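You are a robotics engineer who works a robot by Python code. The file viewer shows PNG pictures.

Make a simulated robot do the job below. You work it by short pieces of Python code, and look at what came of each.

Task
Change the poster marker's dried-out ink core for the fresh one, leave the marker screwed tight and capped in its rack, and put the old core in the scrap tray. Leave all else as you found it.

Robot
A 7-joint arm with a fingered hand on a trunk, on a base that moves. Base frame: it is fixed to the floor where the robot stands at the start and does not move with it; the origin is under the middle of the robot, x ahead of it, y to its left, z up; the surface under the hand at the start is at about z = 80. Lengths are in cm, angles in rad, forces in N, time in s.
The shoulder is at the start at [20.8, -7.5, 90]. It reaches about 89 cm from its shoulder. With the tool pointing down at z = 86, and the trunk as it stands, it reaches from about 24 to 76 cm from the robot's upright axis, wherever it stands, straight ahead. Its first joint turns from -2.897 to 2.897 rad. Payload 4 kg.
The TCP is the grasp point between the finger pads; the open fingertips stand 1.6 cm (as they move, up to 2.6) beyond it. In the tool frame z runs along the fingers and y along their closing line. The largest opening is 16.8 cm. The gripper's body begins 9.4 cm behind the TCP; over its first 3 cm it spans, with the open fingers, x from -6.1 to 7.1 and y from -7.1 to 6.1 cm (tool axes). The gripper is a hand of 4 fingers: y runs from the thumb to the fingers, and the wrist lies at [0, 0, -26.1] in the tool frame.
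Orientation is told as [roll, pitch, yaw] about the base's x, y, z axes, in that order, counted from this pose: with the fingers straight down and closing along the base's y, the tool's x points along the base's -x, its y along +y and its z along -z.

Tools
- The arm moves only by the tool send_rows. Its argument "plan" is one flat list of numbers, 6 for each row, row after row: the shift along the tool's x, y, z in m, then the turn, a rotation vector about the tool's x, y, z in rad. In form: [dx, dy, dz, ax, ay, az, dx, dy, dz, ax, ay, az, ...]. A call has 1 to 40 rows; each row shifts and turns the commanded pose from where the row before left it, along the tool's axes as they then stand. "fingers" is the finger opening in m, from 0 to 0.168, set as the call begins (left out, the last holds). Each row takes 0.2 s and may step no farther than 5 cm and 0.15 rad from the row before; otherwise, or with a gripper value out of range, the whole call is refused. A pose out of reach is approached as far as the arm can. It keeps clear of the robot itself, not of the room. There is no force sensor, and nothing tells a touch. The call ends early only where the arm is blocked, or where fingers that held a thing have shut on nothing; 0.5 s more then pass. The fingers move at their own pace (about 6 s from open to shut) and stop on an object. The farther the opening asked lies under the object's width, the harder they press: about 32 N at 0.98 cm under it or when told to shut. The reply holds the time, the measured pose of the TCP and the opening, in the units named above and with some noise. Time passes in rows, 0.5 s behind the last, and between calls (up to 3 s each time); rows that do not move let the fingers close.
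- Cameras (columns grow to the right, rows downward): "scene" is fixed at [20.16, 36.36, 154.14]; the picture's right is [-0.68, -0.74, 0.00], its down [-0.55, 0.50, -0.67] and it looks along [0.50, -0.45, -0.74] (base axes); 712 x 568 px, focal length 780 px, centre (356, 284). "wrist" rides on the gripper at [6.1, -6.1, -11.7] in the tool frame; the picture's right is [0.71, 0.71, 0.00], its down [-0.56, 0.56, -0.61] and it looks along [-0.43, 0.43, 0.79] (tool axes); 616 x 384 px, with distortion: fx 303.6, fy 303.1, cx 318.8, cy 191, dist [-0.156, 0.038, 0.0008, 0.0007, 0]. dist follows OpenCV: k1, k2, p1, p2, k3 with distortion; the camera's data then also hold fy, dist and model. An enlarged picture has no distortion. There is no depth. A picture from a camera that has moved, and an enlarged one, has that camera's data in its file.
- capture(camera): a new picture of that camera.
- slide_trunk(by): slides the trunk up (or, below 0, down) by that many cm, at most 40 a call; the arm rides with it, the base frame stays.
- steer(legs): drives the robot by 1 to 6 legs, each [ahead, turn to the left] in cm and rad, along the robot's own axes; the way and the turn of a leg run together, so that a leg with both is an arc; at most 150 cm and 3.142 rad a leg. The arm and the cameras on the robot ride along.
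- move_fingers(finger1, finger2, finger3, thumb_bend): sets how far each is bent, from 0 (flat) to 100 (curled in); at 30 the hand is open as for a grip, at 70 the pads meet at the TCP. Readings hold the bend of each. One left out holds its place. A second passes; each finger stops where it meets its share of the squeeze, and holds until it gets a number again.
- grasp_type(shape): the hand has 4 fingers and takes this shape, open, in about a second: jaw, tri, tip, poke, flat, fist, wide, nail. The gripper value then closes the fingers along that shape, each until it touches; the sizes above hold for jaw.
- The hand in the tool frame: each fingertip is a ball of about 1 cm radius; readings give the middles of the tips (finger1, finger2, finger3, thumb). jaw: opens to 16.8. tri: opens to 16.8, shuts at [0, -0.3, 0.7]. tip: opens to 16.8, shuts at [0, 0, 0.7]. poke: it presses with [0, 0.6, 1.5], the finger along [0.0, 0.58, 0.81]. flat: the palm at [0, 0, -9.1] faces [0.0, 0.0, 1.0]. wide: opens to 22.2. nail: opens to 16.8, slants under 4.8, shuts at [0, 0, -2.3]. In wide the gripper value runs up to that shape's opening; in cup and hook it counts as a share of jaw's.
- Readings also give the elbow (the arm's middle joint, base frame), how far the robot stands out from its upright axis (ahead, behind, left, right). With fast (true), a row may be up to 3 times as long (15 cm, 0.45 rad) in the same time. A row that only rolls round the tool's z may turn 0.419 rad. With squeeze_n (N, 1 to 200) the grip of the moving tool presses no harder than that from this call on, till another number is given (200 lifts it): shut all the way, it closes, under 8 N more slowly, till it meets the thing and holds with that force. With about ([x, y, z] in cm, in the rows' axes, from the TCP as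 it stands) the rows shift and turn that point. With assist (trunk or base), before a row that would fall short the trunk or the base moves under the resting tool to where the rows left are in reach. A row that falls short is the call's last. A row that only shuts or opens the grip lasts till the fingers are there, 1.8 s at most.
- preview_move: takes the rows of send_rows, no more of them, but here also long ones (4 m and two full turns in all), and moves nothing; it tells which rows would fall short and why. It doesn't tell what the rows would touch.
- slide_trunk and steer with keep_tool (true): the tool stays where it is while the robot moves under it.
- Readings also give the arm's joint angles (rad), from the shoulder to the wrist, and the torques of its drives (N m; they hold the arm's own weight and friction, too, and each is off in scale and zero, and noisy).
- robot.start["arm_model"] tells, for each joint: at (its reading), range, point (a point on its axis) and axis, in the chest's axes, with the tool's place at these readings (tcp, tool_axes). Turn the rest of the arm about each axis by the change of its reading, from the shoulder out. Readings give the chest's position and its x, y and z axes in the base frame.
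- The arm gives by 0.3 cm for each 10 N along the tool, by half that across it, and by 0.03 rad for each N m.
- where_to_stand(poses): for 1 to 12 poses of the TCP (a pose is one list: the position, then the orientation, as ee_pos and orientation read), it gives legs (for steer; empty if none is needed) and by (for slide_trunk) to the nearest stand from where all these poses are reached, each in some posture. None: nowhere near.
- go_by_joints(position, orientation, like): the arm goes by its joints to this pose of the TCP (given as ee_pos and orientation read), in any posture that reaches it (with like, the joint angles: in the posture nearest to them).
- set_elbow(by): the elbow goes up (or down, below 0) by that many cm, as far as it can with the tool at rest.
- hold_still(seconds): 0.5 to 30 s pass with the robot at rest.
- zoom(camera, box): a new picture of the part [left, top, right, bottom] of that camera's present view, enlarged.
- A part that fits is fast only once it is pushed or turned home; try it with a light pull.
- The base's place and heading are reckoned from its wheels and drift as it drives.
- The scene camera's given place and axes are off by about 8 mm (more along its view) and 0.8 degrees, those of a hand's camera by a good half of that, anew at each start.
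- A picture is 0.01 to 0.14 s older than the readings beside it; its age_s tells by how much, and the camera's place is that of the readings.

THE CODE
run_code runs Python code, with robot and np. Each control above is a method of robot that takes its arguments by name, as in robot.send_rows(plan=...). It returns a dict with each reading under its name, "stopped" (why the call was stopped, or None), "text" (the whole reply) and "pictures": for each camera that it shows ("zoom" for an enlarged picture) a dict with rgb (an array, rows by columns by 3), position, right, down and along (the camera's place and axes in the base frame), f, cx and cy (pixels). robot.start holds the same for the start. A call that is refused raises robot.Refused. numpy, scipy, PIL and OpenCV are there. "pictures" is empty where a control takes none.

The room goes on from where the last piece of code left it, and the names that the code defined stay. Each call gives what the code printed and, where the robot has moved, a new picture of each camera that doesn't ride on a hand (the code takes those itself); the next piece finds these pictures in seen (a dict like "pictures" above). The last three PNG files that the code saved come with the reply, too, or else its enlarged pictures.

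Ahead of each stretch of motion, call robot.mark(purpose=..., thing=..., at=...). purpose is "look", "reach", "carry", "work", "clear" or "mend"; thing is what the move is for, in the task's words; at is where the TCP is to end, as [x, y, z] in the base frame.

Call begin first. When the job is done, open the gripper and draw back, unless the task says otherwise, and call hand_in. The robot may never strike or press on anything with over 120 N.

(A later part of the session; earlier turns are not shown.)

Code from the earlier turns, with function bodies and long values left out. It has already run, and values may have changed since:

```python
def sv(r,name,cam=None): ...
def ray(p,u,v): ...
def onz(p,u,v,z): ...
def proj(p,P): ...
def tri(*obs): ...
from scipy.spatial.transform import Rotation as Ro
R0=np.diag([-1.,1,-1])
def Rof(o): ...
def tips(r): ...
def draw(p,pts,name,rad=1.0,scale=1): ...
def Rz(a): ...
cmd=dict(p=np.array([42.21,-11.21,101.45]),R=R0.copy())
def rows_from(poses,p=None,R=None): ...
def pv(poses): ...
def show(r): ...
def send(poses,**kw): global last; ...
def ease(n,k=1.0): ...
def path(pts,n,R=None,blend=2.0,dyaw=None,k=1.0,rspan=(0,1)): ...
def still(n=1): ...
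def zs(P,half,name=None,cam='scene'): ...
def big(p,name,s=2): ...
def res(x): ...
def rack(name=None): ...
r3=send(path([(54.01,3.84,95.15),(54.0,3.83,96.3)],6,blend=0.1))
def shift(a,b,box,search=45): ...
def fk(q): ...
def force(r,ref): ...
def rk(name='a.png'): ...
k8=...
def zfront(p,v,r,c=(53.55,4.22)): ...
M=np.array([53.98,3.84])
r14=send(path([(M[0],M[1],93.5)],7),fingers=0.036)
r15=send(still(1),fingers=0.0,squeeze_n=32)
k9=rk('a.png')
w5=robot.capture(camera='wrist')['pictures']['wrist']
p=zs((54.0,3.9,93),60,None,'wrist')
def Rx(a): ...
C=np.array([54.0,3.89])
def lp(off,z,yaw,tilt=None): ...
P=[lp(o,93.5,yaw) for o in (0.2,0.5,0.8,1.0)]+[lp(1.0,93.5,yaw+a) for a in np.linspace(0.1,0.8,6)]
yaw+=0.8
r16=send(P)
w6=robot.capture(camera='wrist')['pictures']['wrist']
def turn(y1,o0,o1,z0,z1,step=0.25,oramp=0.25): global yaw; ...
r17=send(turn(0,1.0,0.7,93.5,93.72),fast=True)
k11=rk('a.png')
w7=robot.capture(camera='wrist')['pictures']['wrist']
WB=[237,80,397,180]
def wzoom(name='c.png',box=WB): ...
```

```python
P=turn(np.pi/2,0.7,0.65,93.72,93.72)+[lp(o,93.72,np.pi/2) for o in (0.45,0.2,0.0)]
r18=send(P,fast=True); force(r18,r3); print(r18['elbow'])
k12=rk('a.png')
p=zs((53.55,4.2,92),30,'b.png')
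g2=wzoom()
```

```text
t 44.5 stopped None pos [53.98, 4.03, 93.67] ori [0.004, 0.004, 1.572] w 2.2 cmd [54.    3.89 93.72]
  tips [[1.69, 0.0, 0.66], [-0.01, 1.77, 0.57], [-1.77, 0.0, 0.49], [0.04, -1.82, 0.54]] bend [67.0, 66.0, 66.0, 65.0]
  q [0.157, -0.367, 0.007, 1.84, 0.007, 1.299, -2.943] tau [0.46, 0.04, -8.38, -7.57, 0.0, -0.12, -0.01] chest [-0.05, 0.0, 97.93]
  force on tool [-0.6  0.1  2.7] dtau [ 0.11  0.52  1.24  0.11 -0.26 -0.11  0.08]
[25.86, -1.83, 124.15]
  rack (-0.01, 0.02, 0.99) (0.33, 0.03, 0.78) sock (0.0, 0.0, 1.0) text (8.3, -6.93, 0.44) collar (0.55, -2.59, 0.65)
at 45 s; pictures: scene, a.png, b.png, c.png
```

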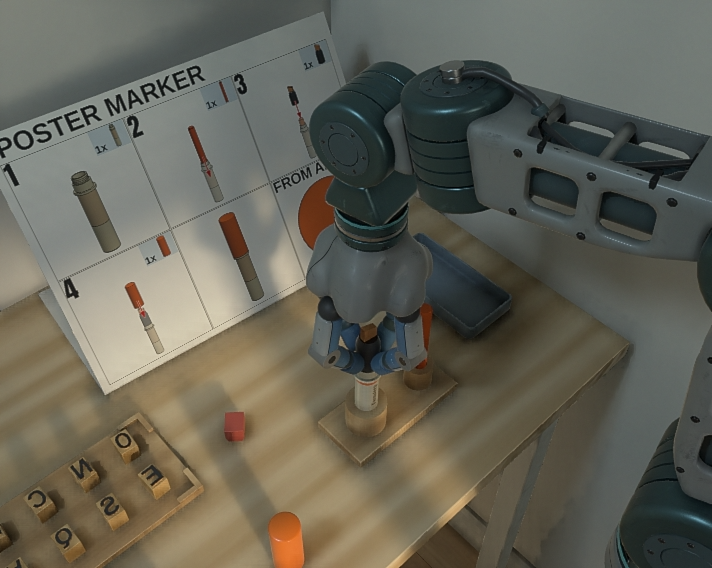

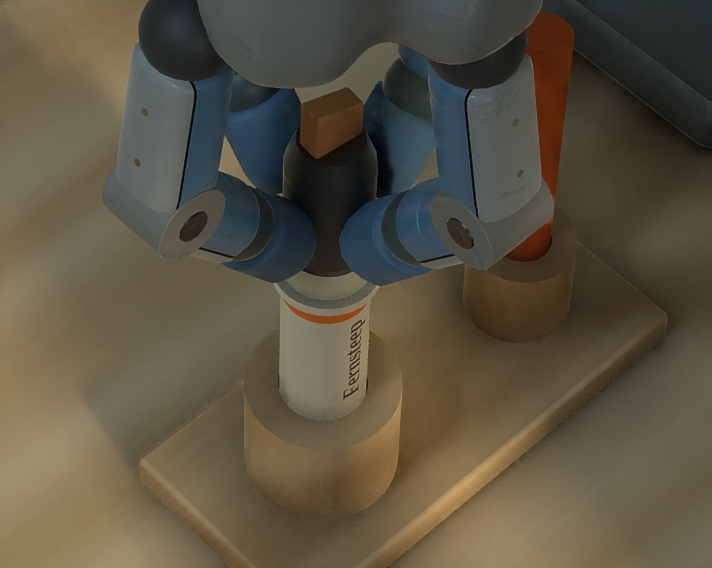

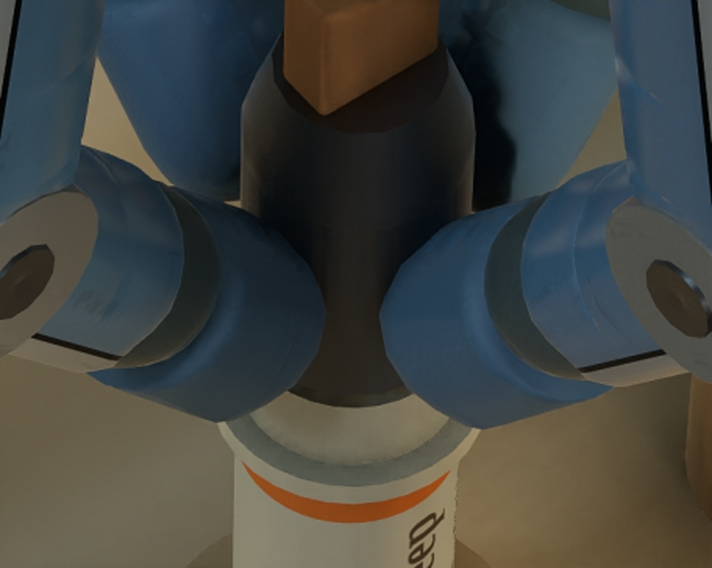

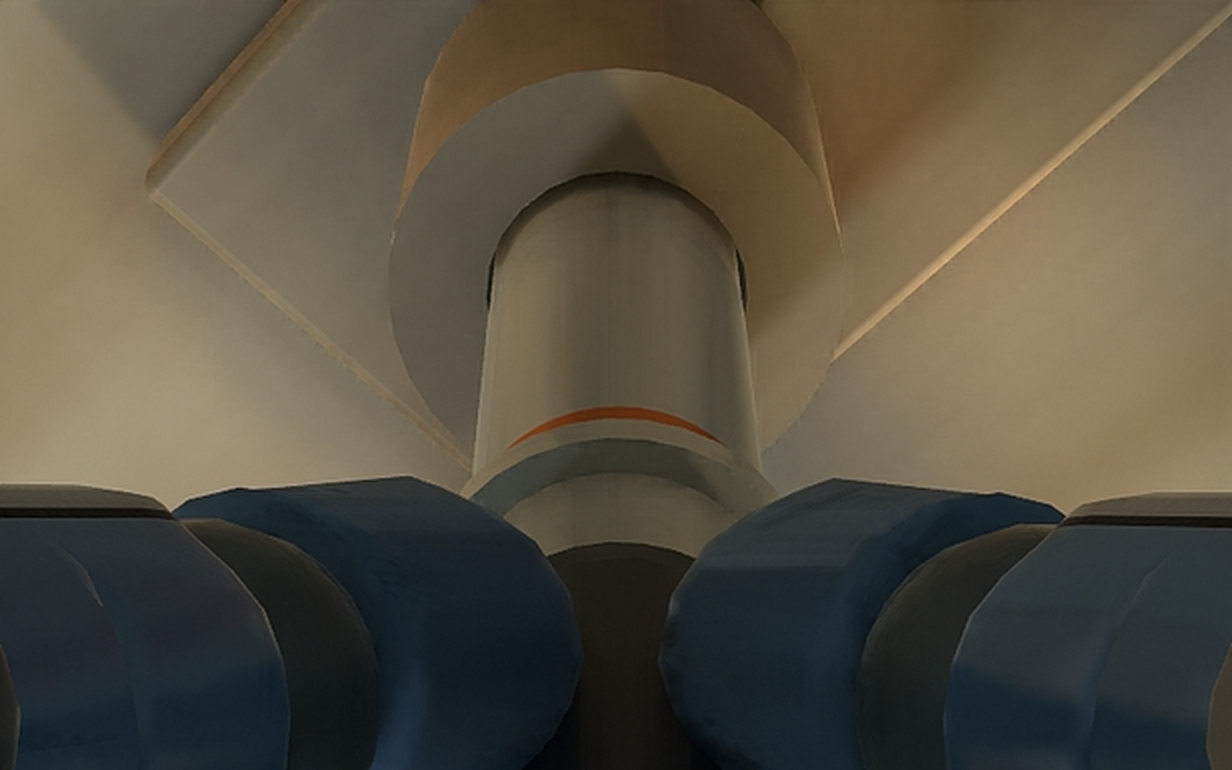

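```python
def stripe(k):
    im=k['rgb'].astype(float)[270:350,308:328]; o=(im[...,0]-im[...,2])/(im.sum(-1)+1); prof=o.mean(1); m=np.clip(prof-0.5*(prof.max()+np.median(prof)),0,None)
    return round(270+(m*np.arange(80)).sum()/m.sum(),2)
print([stripe(k) for k in (k8,k9,k11,k12)])
def roll(y1,step=0.4):
    global yaw
    n=int(np.ceil(abs(y1-yaw)/step*1.15)); P=[(cmd['p'].copy(),Rz(yaw+(y1-yaw)*u)@R0) for u in ease(n,0.3)]; yaw=y1; return P
robot.mark(purpose='work',thing="marker's nib holder",at=[54.0,3.89,93.65])
r=send([lp(0,93.65,yaw)]*2,fingers=0.038)
r=send(roll(-1.5*np.pi))
r19=send(still(1),fingers=0.0)
P=[lp(o,93.65,yaw) for o in (0.2,0.45,0.65)]+turn(-np.pi/2,0.65,0.65,93.65,93.8)
r20=send(P,fast=True); force(r20,r17)
k13=rk('a.png'); print(stripe(k13))
w8=robot.capture(camera='wrist')['pictures']['wrist']; big(w8,'b.png')
g3=wzoom()
```

```text
[np.float64(319.8), np.float64(320.26), np.float64(323.7), np.float64(318.63)]
t 45.8 stopped None pos [53.98, 3.96, 93.67] ori [0.004, 0.002, 1.572] w 3.81 cmd [54.    3.89 93.65]
  tips [[2.79, 0.03, 0.73], [-0.05, 2.89, 0.56], [-2.79, -0.03, 0.78], [0.04, -2.91, 0.67]] bend [61.0, 61.0, 61.0, 61.0]
  q [0.159, -0.365, 0.007, 1.841, 0.005, 1.295, -2.941] tau [0.14, -0.48, -8.17, -7.44, 0.11, -0.1, -0.05] chest [-0.05, -0.02, 97.93]
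t 50.0 stopped None pos [54.1, 3.83, 93.66] ori [-0.003, -0.003, 1.562] w 3.78 cmd [54.    3.89 93.65]
  tips [[2.79, 0.03, 0.73], [-0.05, 2.89, 0.56], [-2.79, -0.03, 0.78], [0.04, -2.91, 0.67]] bend [61.0, 61.0, 61.0, 61.0]
  q [-0.623, 0.796, 0.106, 1.723, -0.012, 1.309, 2.99] tau [-0.11, -0.58, -9.39, -7.42, 0.18, -0.17, -0.11] chest [-0.04, -0.02, 97.93]
t 51.6 stopped None pos [54.09, 3.85, 93.64] ori [-0.002, -0.001, 1.571] w 2.02 cmd [54.    3.89 93.65]
  tips [[1.75, 0.05, 0.54], [0.03, 1.92, 0.53], [-1.66, 0.0, 0.52], [-0.03, -1.62, 0.5]] bend [66.0, 66.0, 66.0, 65.0]
  q [-0.623, 0.794, 0.106, 1.724, -0.01, 1.307, 2.983] tau [0.21, -0.49, -9.8, -7.68, 0.05, -0.13, -0.04] chest [-0.04, -0.01, 97.93]
t 55.7 stopped None pos [53.96, 4.37, 93.74] ori [-0.004, -0.045, -1.567] w 1.97 cmd [54.    4.54 93.8 ]
  tips [[1.62, -0.01, 0.58], [-0.03, 1.85, 0.45], [-1.75, -0.02, 0.61], [-0.02, -1.7, 0.46]] bend [66.0, 66.0, 66.0, 65.0]
  q [-0.269, 0.19, 0.0, 1.848, 0.164, 1.297, -0.084] tau [-2.47, -2.83, -8.5, -8.64, -0.73, -0.1, -0.11] chest [0.01, -0.04, 97.95]
  force on tool [-2.1  0.9  6. ] dtau [ 0.69  0.31  3.59 -0.93  0.07 -0.33 -0.05]
  rack (-0.0, 0.03, 0.99) (0.34, 0.05, 0.79) sock (-0.39, -0.12, 0.54) text (4.59, -4.99, 0.36) collar (-29.03, -22.86, 0.47)
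325.38
at 56 s; pictures: scene, a.png, b.png, c.png
```

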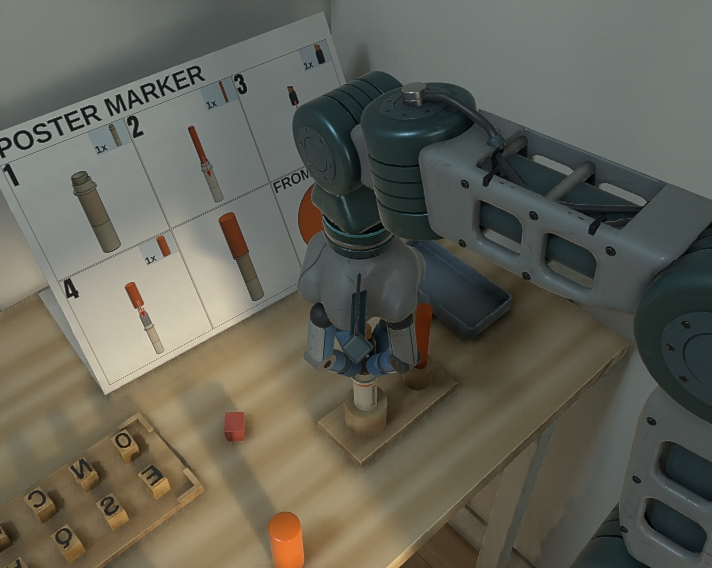

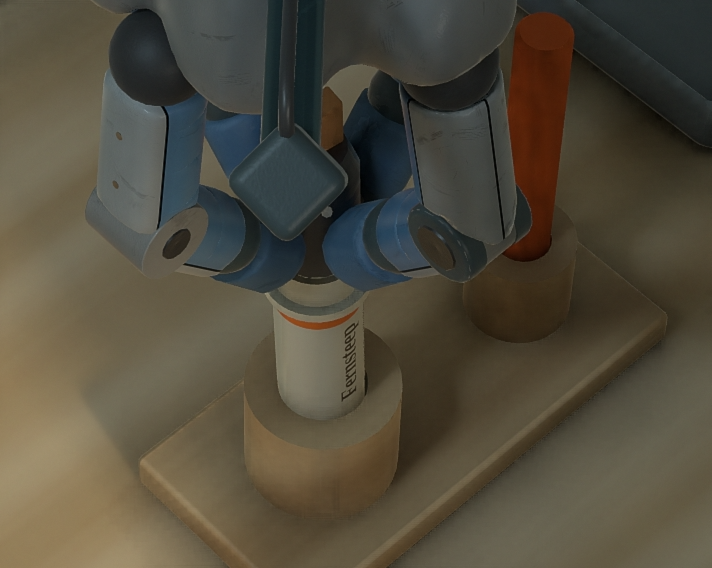

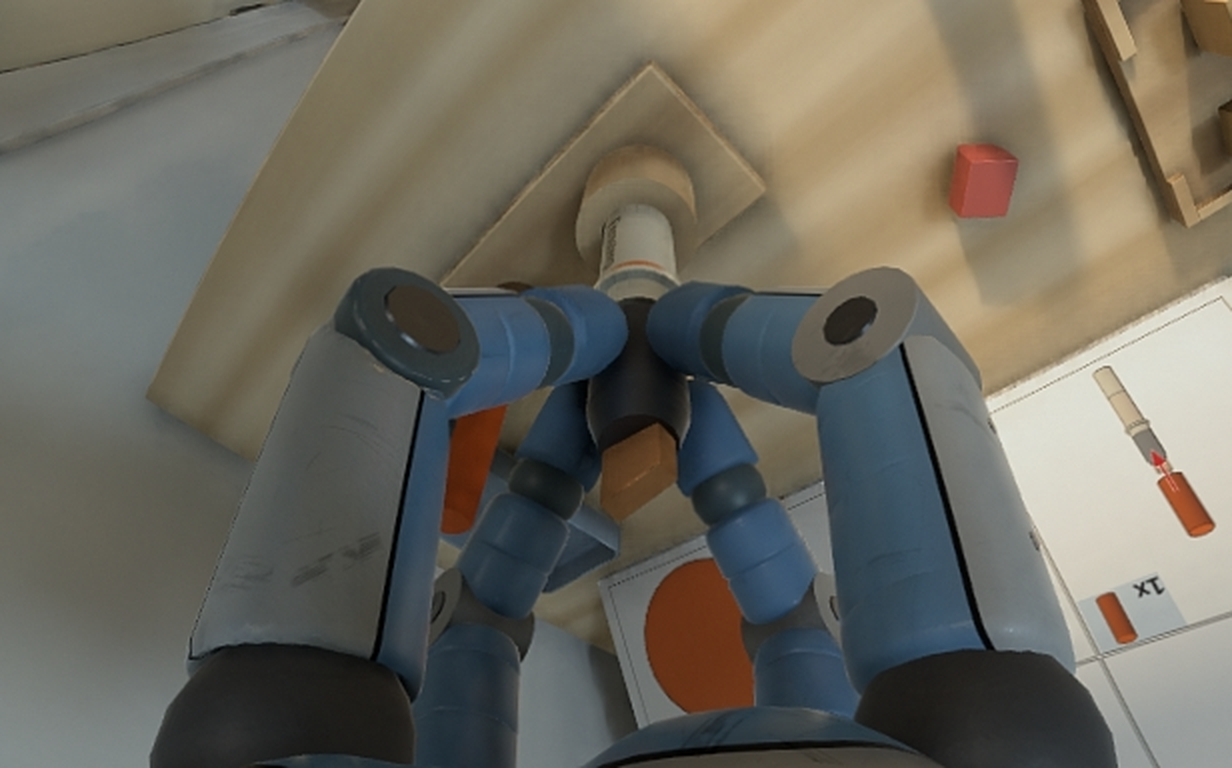

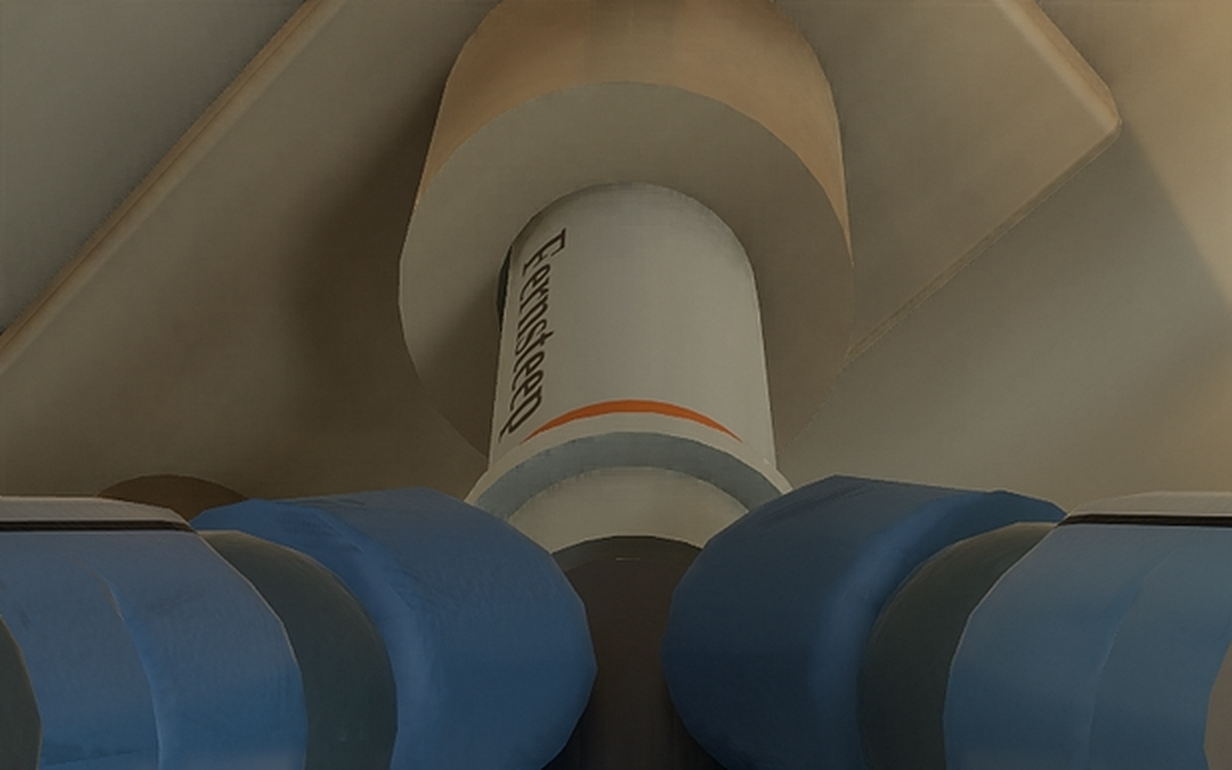

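```python
robot.mark(purpose='work',thing="marker's nib holder",at=[54.0,3.89,94.4])
P=turn(np.pi/2,0.65,0.65,93.8,93.97)+[lp(o,z,np.pi/2) for o,z in ((0.45,94.0),(0.2,94.15),(0.0,94.4))]
r21=send(P,fast=True); force(r21,r18)
k14=rk('a.png'); print(stripe(k14))
p=zs((53.55,4.2,92),30,'b.png')
g4=wzoom()
```

```text
t 59.8 stopped None pos [54.12, 3.93, 94.32] ori [0.001, -0.002, 1.57] w 1.97 cmd [54.    3.89 94.4 ]
  tips [[1.87, 0.02, 0.62], [-0.03, 1.85, 0.45], [-1.75, -0.02, 0.61], [0.03, -1.68, 0.57]] bend [66.0, 66.0, 66.0, 65.0]
  q [0.225, -0.459, 0.021, 1.803, -0.005, 1.316, -2.902] tau [0.3, 0.06, -8.27, -7.8, 0.02, -0.02, 0.0] chest [-0.0, 0.01, 97.95]
  force on tool [ 0.3 -0.1 -0.3] dtau [-0.16  0.02  0.11 -0.23  0.02  0.1   0.01]
  rack (-0.0, 0.02, 0.99) (0.25, 0.08, 0.8) sock (0.01, -0.03, 1.0) text (-14.97, -9.84, 0.41) collar (2.15, -12.66, 0.64)
308.28
at 60 s; pictures: scene, a.png, b.png, c.png
```

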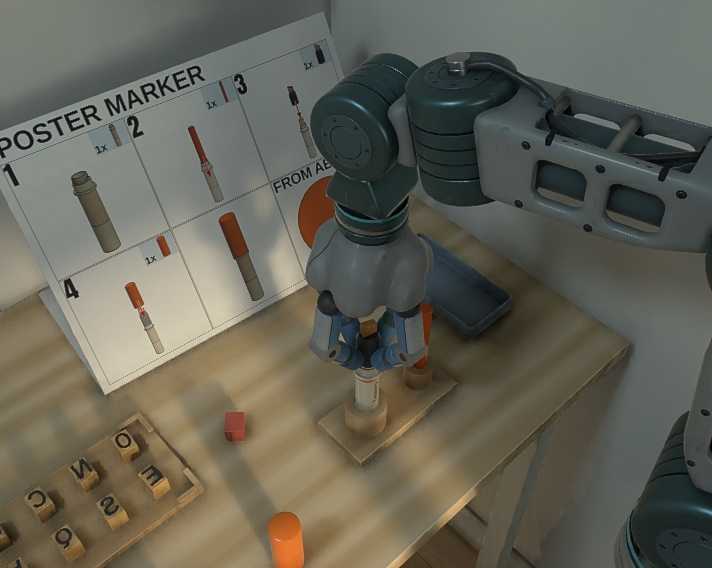

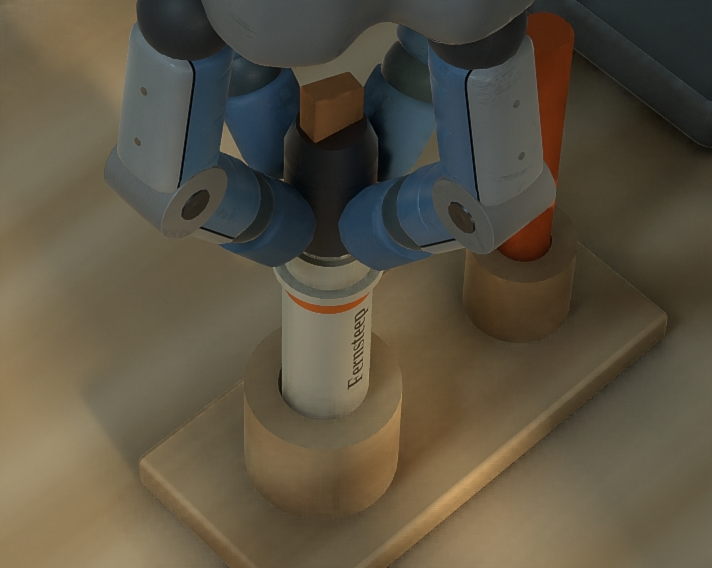

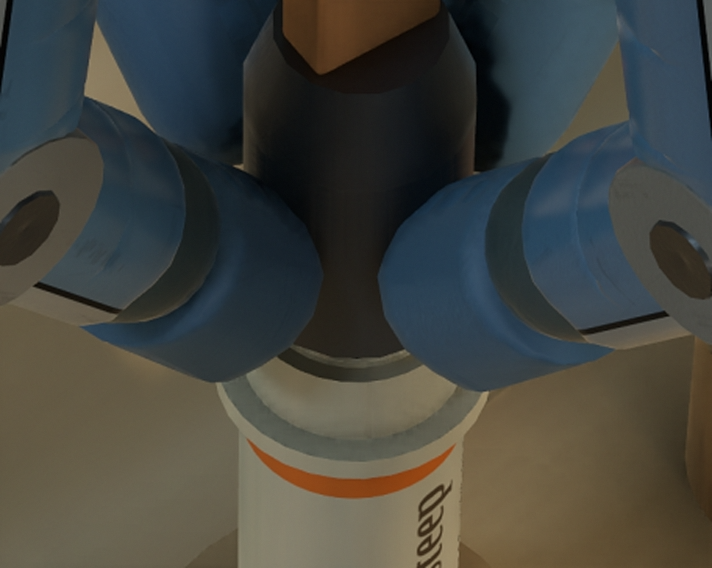

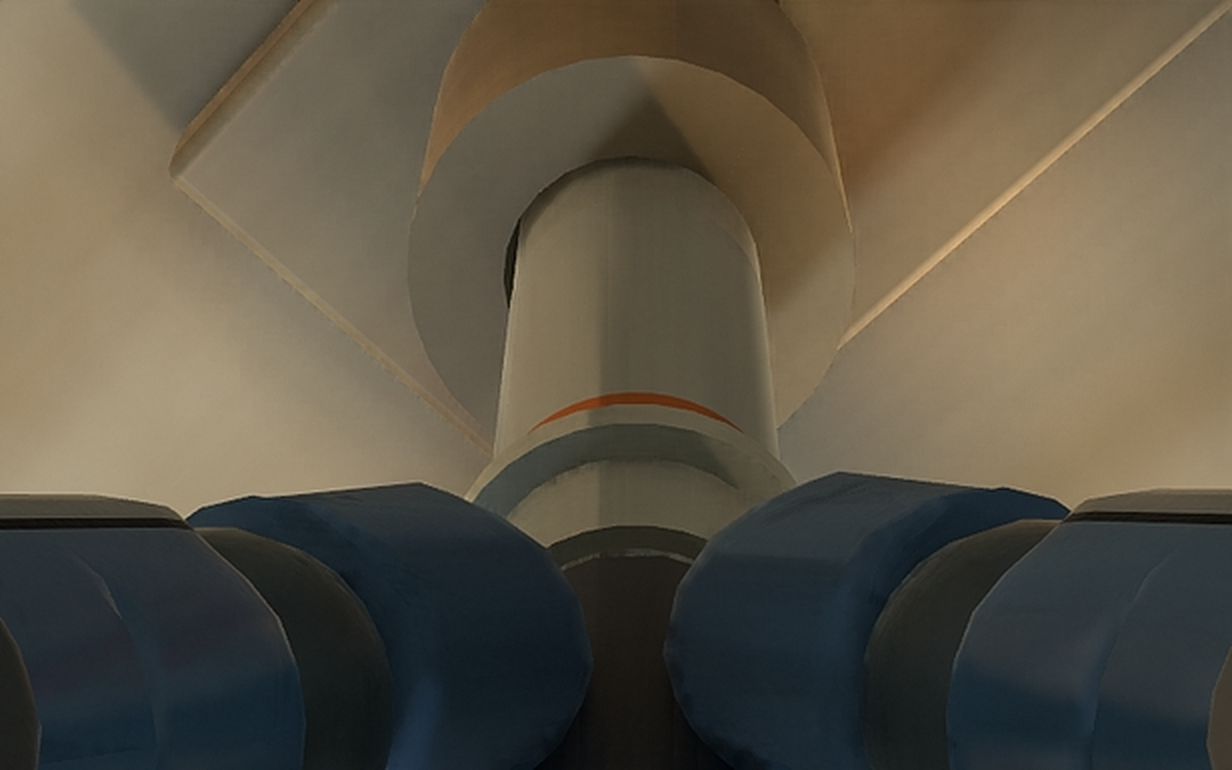

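```python
robot.mark(purpose='work',thing="marker's nib holder",at=[54.0,3.89,93.9])
r=send([lp(0,z,yaw) for z in (94.1,93.9)])
r=send([lp(0,93.88,yaw)]*2+[(np.array([C[0],C[1],93.88]),R) for _,R in roll(-1.5*np.pi)],fingers=0.038)
r22=send(still(1),fingers=0.0)
P=[lp(o,93.88,yaw) for o in (0.2,0.45,0.62)]+turn(-np.pi,0.62,0.62,93.88,94.03)
r23=send(P,fast=True); force(r23,r22)
k15=rk('a.png'); print(stripe(k15))
p=zs((53.55,4.2,92),30,'b.png')
g5=wzoom()
```

```text
t 60.7 stopped None pos [54.08, 3.88, 93.86] ori [0.001, -0.002, 1.568] w 1.96 cmd [54.    3.89 93.9 ]
  tips [[1.87, 0.02, 0.62], [-0.03, 1.85, 0.45], [-1.79, 0.09, 0.68], [0.03, -1.68, 0.57]] bend [66.0, 66.0, 66.0, 65.0]
  q [0.227, -0.459, 0.024, 1.815, -0.009, 1.302, -2.901] tau [0.47, -0.37, -8.74, -7.27, 0.03, -0.07, -0.01] chest [0.01, -0.0, 97.95]
t 65.9 stopped None pos [53.93, 4.07, 93.79] ori [0.0, -0.004, 1.563] w 3.99 cmd [54.    3.89 93.88]
  tips [[2.9, 0.05, 0.66], [0.02, 2.74, 0.59], [-2.83, 0.03, 0.62], [0.01, -2.79, 0.59]] bend [61.0, 61.0, 61.0, 60.0]
  q [-0.602, 0.764, 0.096, 1.726, -0.016, 1.319, 3.0] tau [-0.03, -0.7, -9.6, -7.51, 0.16, -0.07, -0.1] chest [-0.02, 0.06, 97.91]
t 67.6 stopped None pos [53.91, 4.07, 93.76] ori [0.003, -0.004, 1.572] w 2.26 cmd [54.    3.89 93.88]
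  tips [[1.81, -0.03, 0.61], [0.08, 1.65, 0.48], [-1.75, -0.02, 0.62], [-0.09, -1.64, 0.52]] bend [66.0, 66.0, 67.0, 65.0]
  q [-0.6, 0.763, 0.098, 1.726, -0.014, 1.319, 2.993] tau [0.3, -0.54, -9.31, -8.09, 0.17, -0.15, -0.06] chest [-0.02, 0.06, 97.91]
t 70.2 stopped None pos [54.04, 4.48, 94.05] ori [0.045, -0.002, -3.138] w 2.23 cmd [54.    4.51 94.03]
  tips [[1.81, -0.03, 0.61], [0.01, 1.89, 0.53], [-1.75, -0.02, 0.62], [-0.09, -1.64, 0.52]] bend [66.0, 66.0, 67.0, 65.0]
  q [-0.461, 0.473, 0.045, 1.785, 0.178, 1.307, 1.386] tau [-0.96, -1.3, -8.88, -7.48, -0.31, -0.12, -0.09] chest [-0.02, 0.02, 97.91]
  force on tool [-0.3 -2.6  1.8] dtau [-1.26 -0.76  0.43  0.61 -0.48  0.03 -0.03]
  rack (-0.01, 0.02, 0.99) (0.3, 0.0, 0.8) sock (-0.42, -0.14, 0.51) text (25.18, 4.2, 0.2) collar (-11.02, 0.33, 0.54)
321.95
at 70 s; pictures: scene, a.png, b.png, c.png
```

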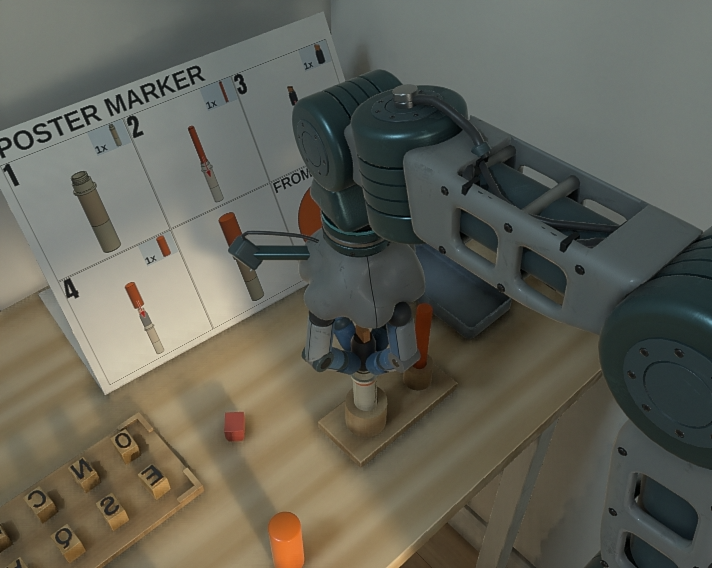

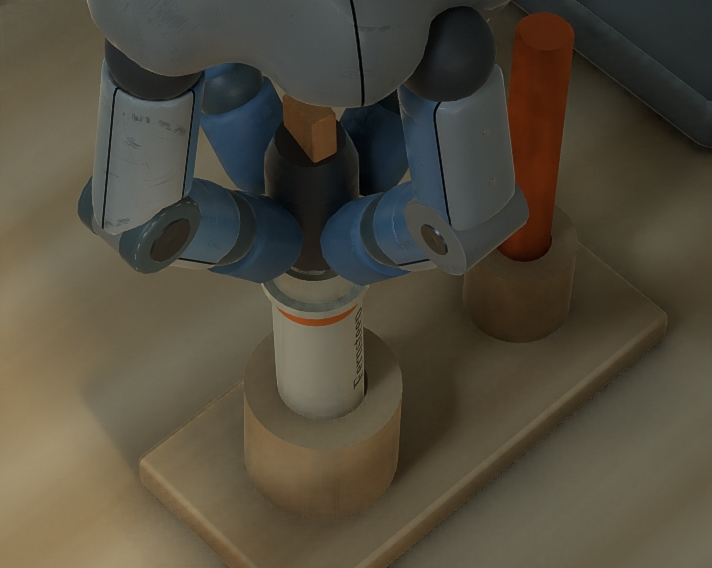

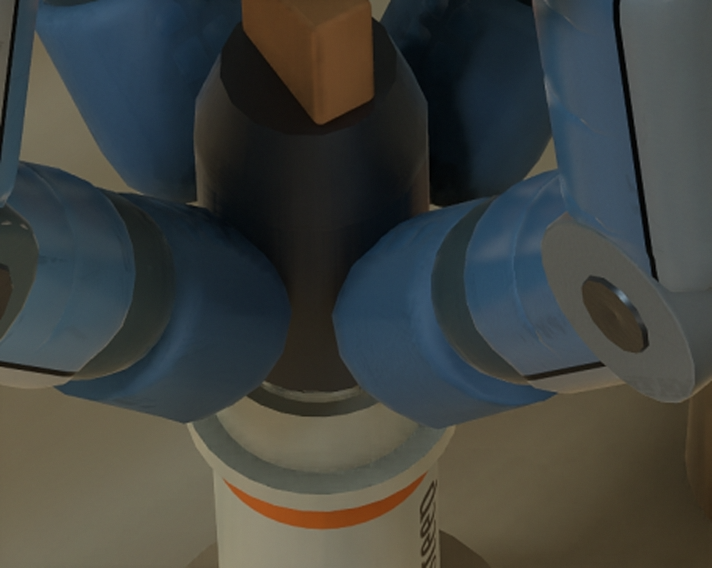

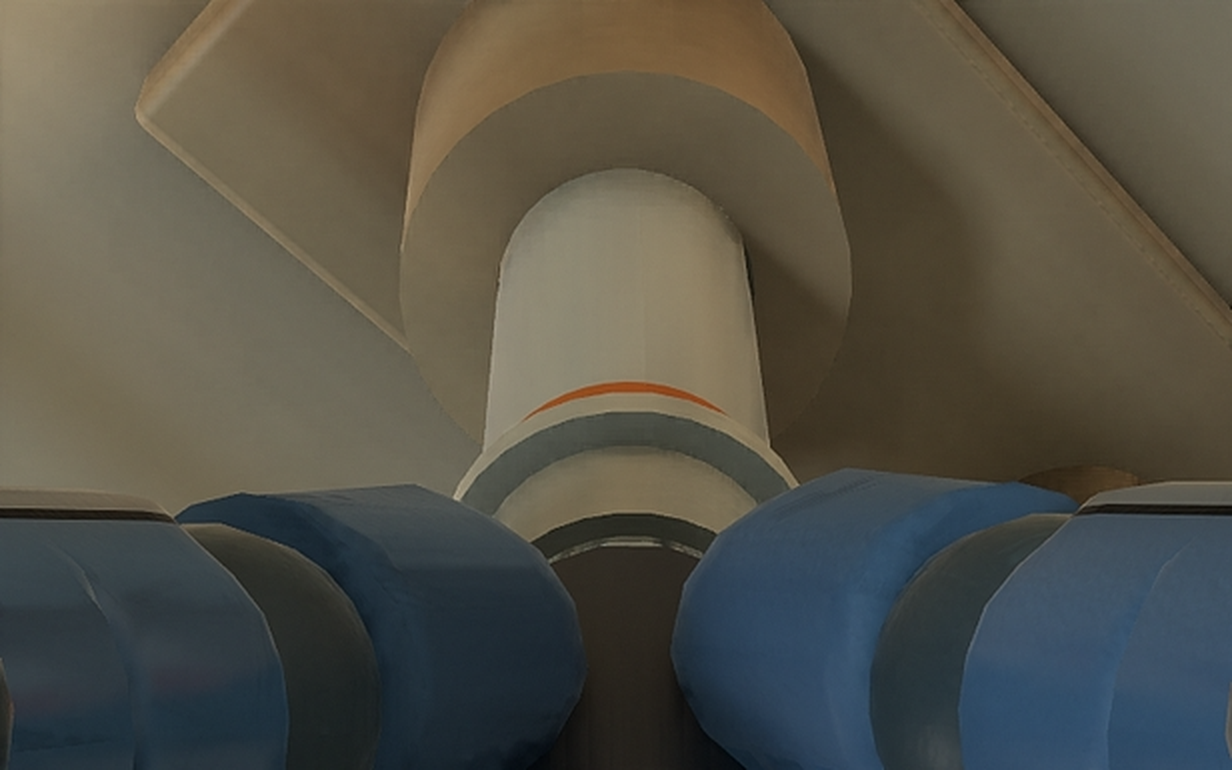

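```python
robot.mark(purpose='work',thing="marker's nib holder",at=[54.0,3.89,94.7])
P=turn(np.pi/2,0.62,0.7,94.03,94.15,step=0.28)+[lp(o,z,np.pi/2) for o,z in ((0.45,94.2),(0.2,94.4),(0.0,94.7))]
r24=send(P,fast=True); force(r24,r21)
k16=rk('a.png'); print(stripe(k16))
p=zs((53.55,4.2,92),30,'b.png')
g6=wzoom()
```

```text
t 75.2 stopped None pos [54.04, 4.04, 94.78] ori [0.002, 0.001, 1.571] w 2.22 cmd [54.    3.89 94.7 ]
  tips [[1.81, -0.03, 0.61], [-0.03, 1.83, 0.49], [-1.75, -0.02, 0.62], [0.11, -1.83, 0.56]] bend [66.0, 67.0, 67.0, 65.0]
  q [0.246, -0.494, 0.024, 1.782, 0.003, 1.335, -2.897] tau [0.68, 0.1, -8.94, -8.11, 0.04, -0.06, -0.01] chest [-0.01, 0.07, 97.91]
  force on tool [-0.2  0.5 -1.6] dtau [ 0.38  0.04 -0.67 -0.31  0.02 -0.04 -0.01]
  rack (-0.0, 0.01, 0.99) (0.25, 0.14, 0.83) sock (0.01, -0.02, 1.0) text (-17.15, -6.91, 0.36) collar (1.84, -21.2, 0.66)
299.72
at 75 s; pictures: scene, a.png, b.png, c.png
```

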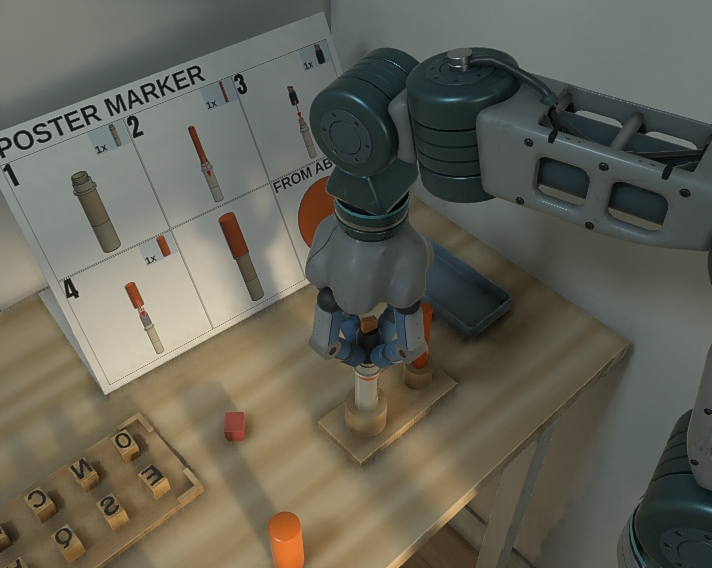

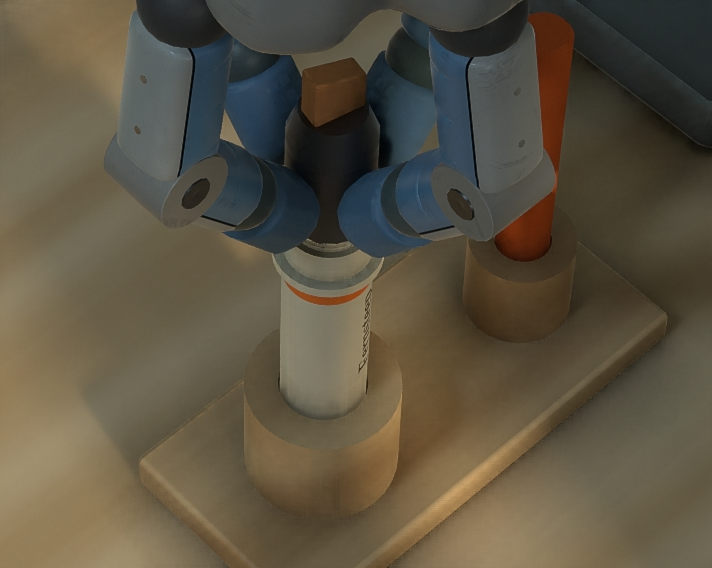

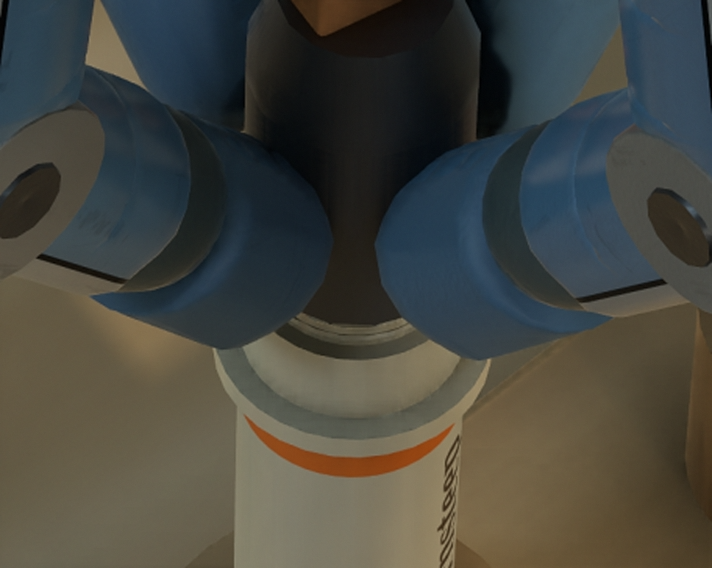

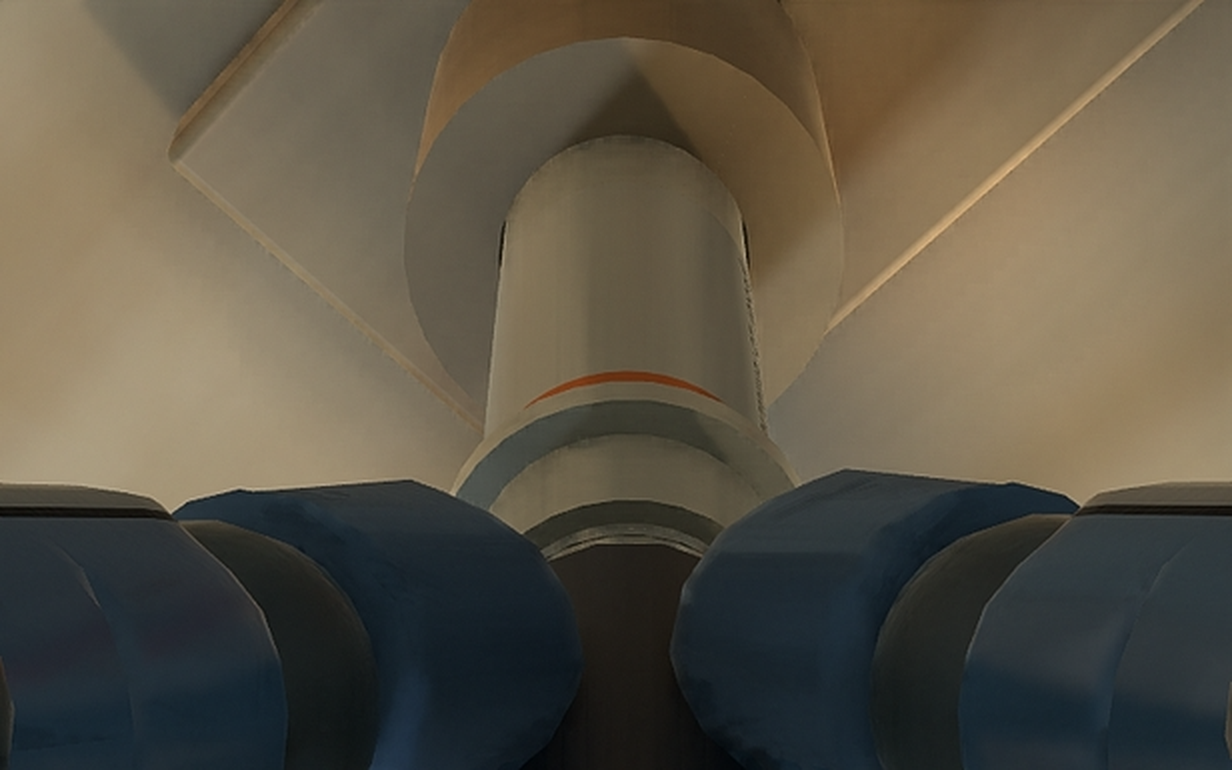

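```python
robot.mark(purpose='work',thing="marker's nib holder",at=[54.0,3.89,94.05])
r=send([lp(0,z,yaw) for z in (94.3,93.95)])
y0=yaw
P=[lp(0,94.05,yaw)]*2+[(np.array([C[0],C[1],94.05]),R) for _,R in roll(-5.6)]
t=pv(P)
if 'every row is in reach' not in t['text']:
    yaw=y0; P=[lp(0,94.05,yaw)]*2+[(np.array([C[0],C[1],94.05]),R) for _,R in roll(-1.5*np.pi)]
r=send(P,fingers=0.038)
assert not r['stopped']
r25=send(still(1),fingers=0.0)
P=[lp(o,94.05,yaw) for o in (0.2,0.45,0.62)]+turn(-np.pi,0.62,0.62,94.05,94.25)
r26=send(P,fast=True); force(r26,r25)
k17=rk('a.png'); print(stripe(k17))
p=zs((53.55,4.2,92),30,'b.png')
g7=wzoom()
```

```text
t 76.1 stopped None pos [54.05, 3.96, 94.08] ori [0.002, -0.001, 1.569] w 2.22 cmd [54.    3.89 93.95]
  tips [[1.81, -0.03, 0.61], [-0.03, 1.83, 0.49], [-1.75, -0.02, 0.62], [0.11, -1.83, 0.56]] bend [66.0, 67.0, 67.0, 65.0]
  q [0.25, -0.496, 0.031, 1.799, -0.002, 1.312, -2.892] tau [0.52, -0.52, -8.93, -7.45, 0.27, -0.22, -0.08] chest [-0.01, 0.06, 97.91]
every row is in reach
fingertips at the last pose, as now bent (base frame): [[52.6, 2.8, 93.5], [52.9, 5.3, 93.6], [55.4, 5.0, 93.5], [55.2, 2.6, 93.6]]
t 82.9 stopped None pos [54.0, 4.1, 94.08] ori [-0.004, -0.002, 0.678] w 3.97 cmd [54.    3.89 94.05]
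  tips [[2.97, 0.01, 0.51], [-0.03, 2.82, 0.66], [-2.97, 0.02, 0.65], [-0.04, -2.79, 0.68]] bend [61.0, 61.0, 61.0, 61.0]
  q [-1.314, 1.457, 0.663, 0.902, 0.862, 1.573, 3.028] tau [0.41, -0.6, -15.17, -6.97, 0.01, -0.19, 0.0] chest [-0.03, 0.06, 97.95]
t 84.4 stopped None pos [54.0, 4.1, 94.04] ori [-0.001, 0.0, 0.682] w 2.1 cmd [54.    3.89 94.05]
  tips [[1.84, -0.01, 0.63], [0.04, 1.94, 0.63], [-1.72, 0.02, 0.58], [-0.01, -1.65, 0.5]] bend [66.0, 66.0, 67.0, 65.0]
  q [-1.307, 1.45, 0.658, 0.911, 0.857, 1.569, 3.03] tau [0.43, -0.52, -15.19, -7.14, 0.06, -0.13, -0.04] chest [-0.02, 0.06, 97.95]
t 87.9 stopped None pos [54.14, 4.65, 94.31] ori [0.045, -0.004, -3.134] w 2.12 cmd [54.    4.51 94.25]
  tips [[1.84, -0.01, 0.63], [0.03, 1.89, 0.61], [-1.65, 0.0, 0.51], [-0.01, -1.65, 0.5]] bend [66.0, 66.0, 67.0, 65.0]
  q [-1.138, 1.307, 0.403, 1.306, 0.293, 1.422, 1.103] tau [0.26, -0.16, -12.74, -7.86, 0.06, 0.02, -0.01] chest [0.0, -0.06, 98.02]
  force on tool [-0.1 -0.   3.2] dtau [-0.17  0.36  2.45 -0.72  0.    0.15  0.03]
  rack (-0.08, -0.29, 0.82) (0.42, 0.14, 0.77) sock (0.87, -3.77, 0.61) text (25.55, 4.97, 0.21) collar (-8.04, 0.92, 0.57)
322.58
at 88 s; pictures: scene, a.png, b.png, c.png
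```

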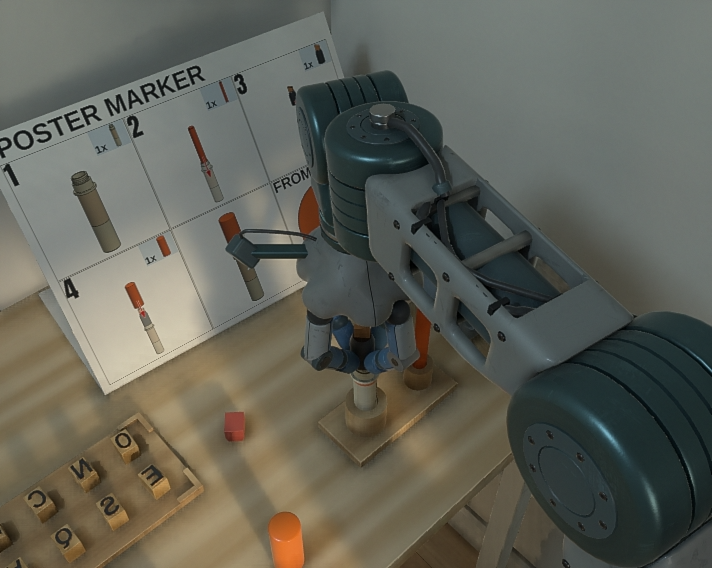

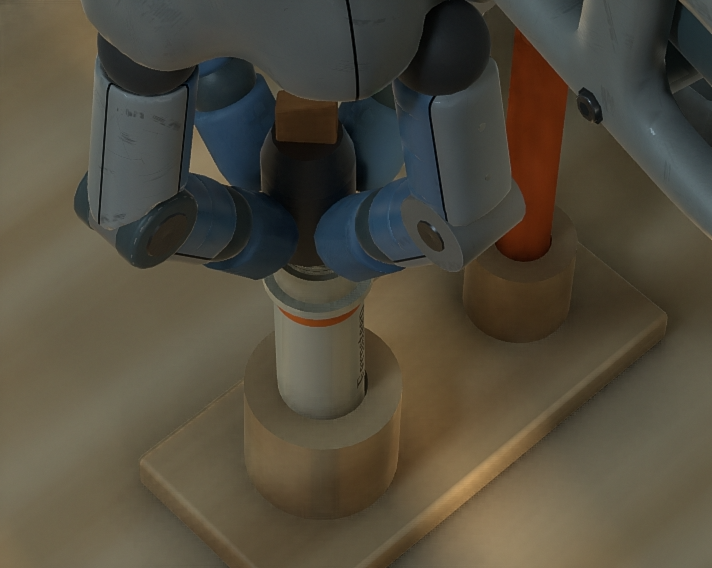

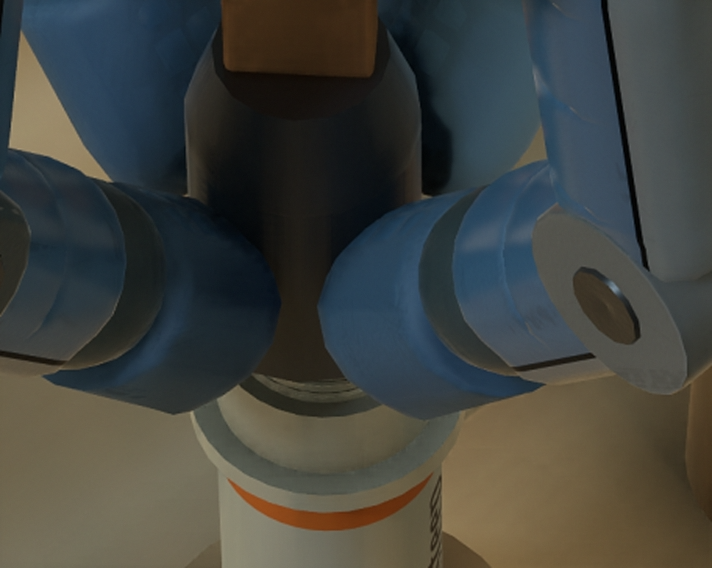

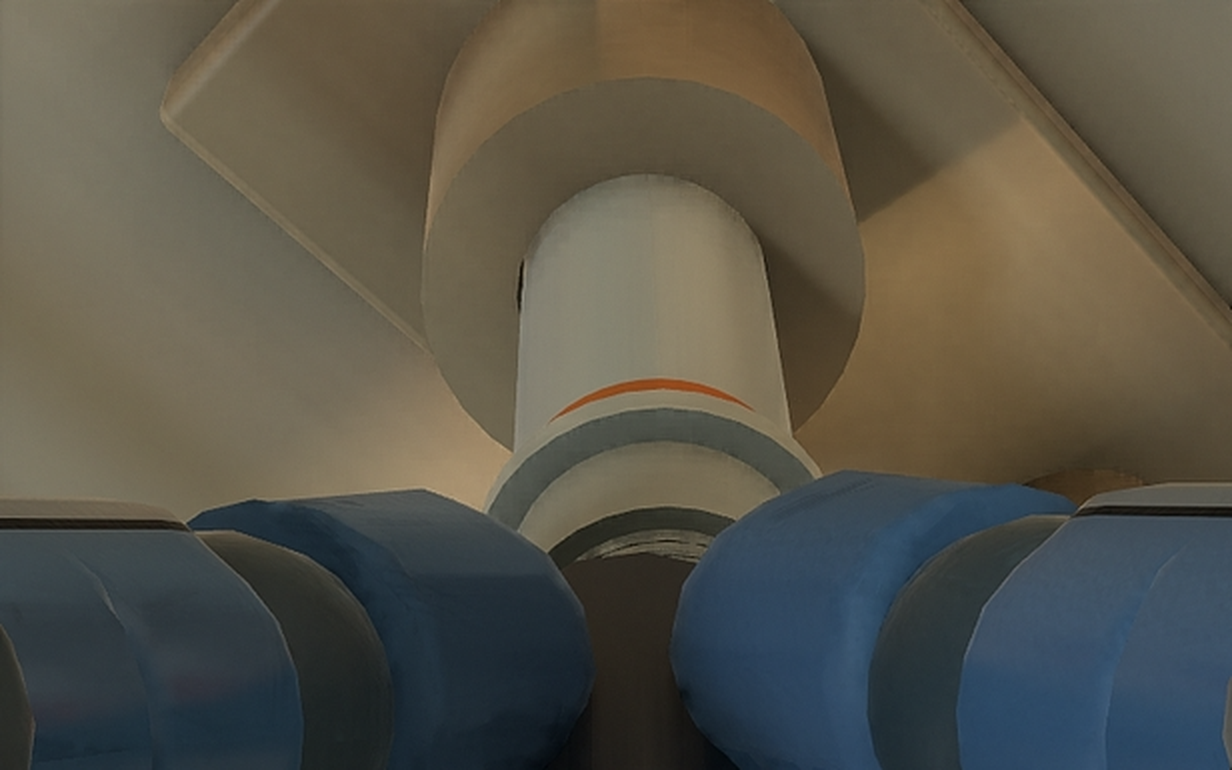

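```python
robot.mark(purpose='carry',thing="marker's nib holder",at=[54.0,3.87,97.5])
P=[lp(o,z,yaw,t) for o,z,t in ((0.42,94.35,0.035),(0.2,94.55,0.02),(0.05,94.9,0.008),(0,95.5,0),(0,96.3,0),(0,97.0,0),(0,97.5,0))]
r27=send(P); force(r27,r26)
k18=rk('a.png'); print(stripe(k18))
p=zs((53.55,4.2,93.5),30,'b.png'); so=p
g8=wzoom()
```

```text
t 89.8 stopped None pos [54.02, 3.99, 97.53] ori [-0.001, 0.002, 3.142] w 2.12 cmd [54.    3.89 97.5 ]
  tips [[1.84, -0.01, 0.63], [0.04, 1.89, 0.55], [-1.65, 0.0, 0.51], [-0.01, -1.65, 0.5]] bend [66.0, 66.0, 67.0, 65.0]
  q [-1.11, 1.379, 0.391, 1.206, -0.026, 1.543, 1.33] tau [0.37, -0.78, -12.49, -7.22, 0.0, -0.18, 0.0] chest [-0.01, -0.07, 98.02]
  force on tool [-0.8 -0.5  1.3] dtau [ 0.11 -0.62  0.25  0.64 -0.06 -0.2   0.01]
  rack (-0.09, -0.3, 0.82) (0.0, 0.02, 0.99) sock (0.39, -3.06, 0.55) text (24.08, -45.0, 0.19) collar (26.56, -12.54, 0.44)
319.99
at 90 s; pictures: scene, a.png, b.png, c.png
```

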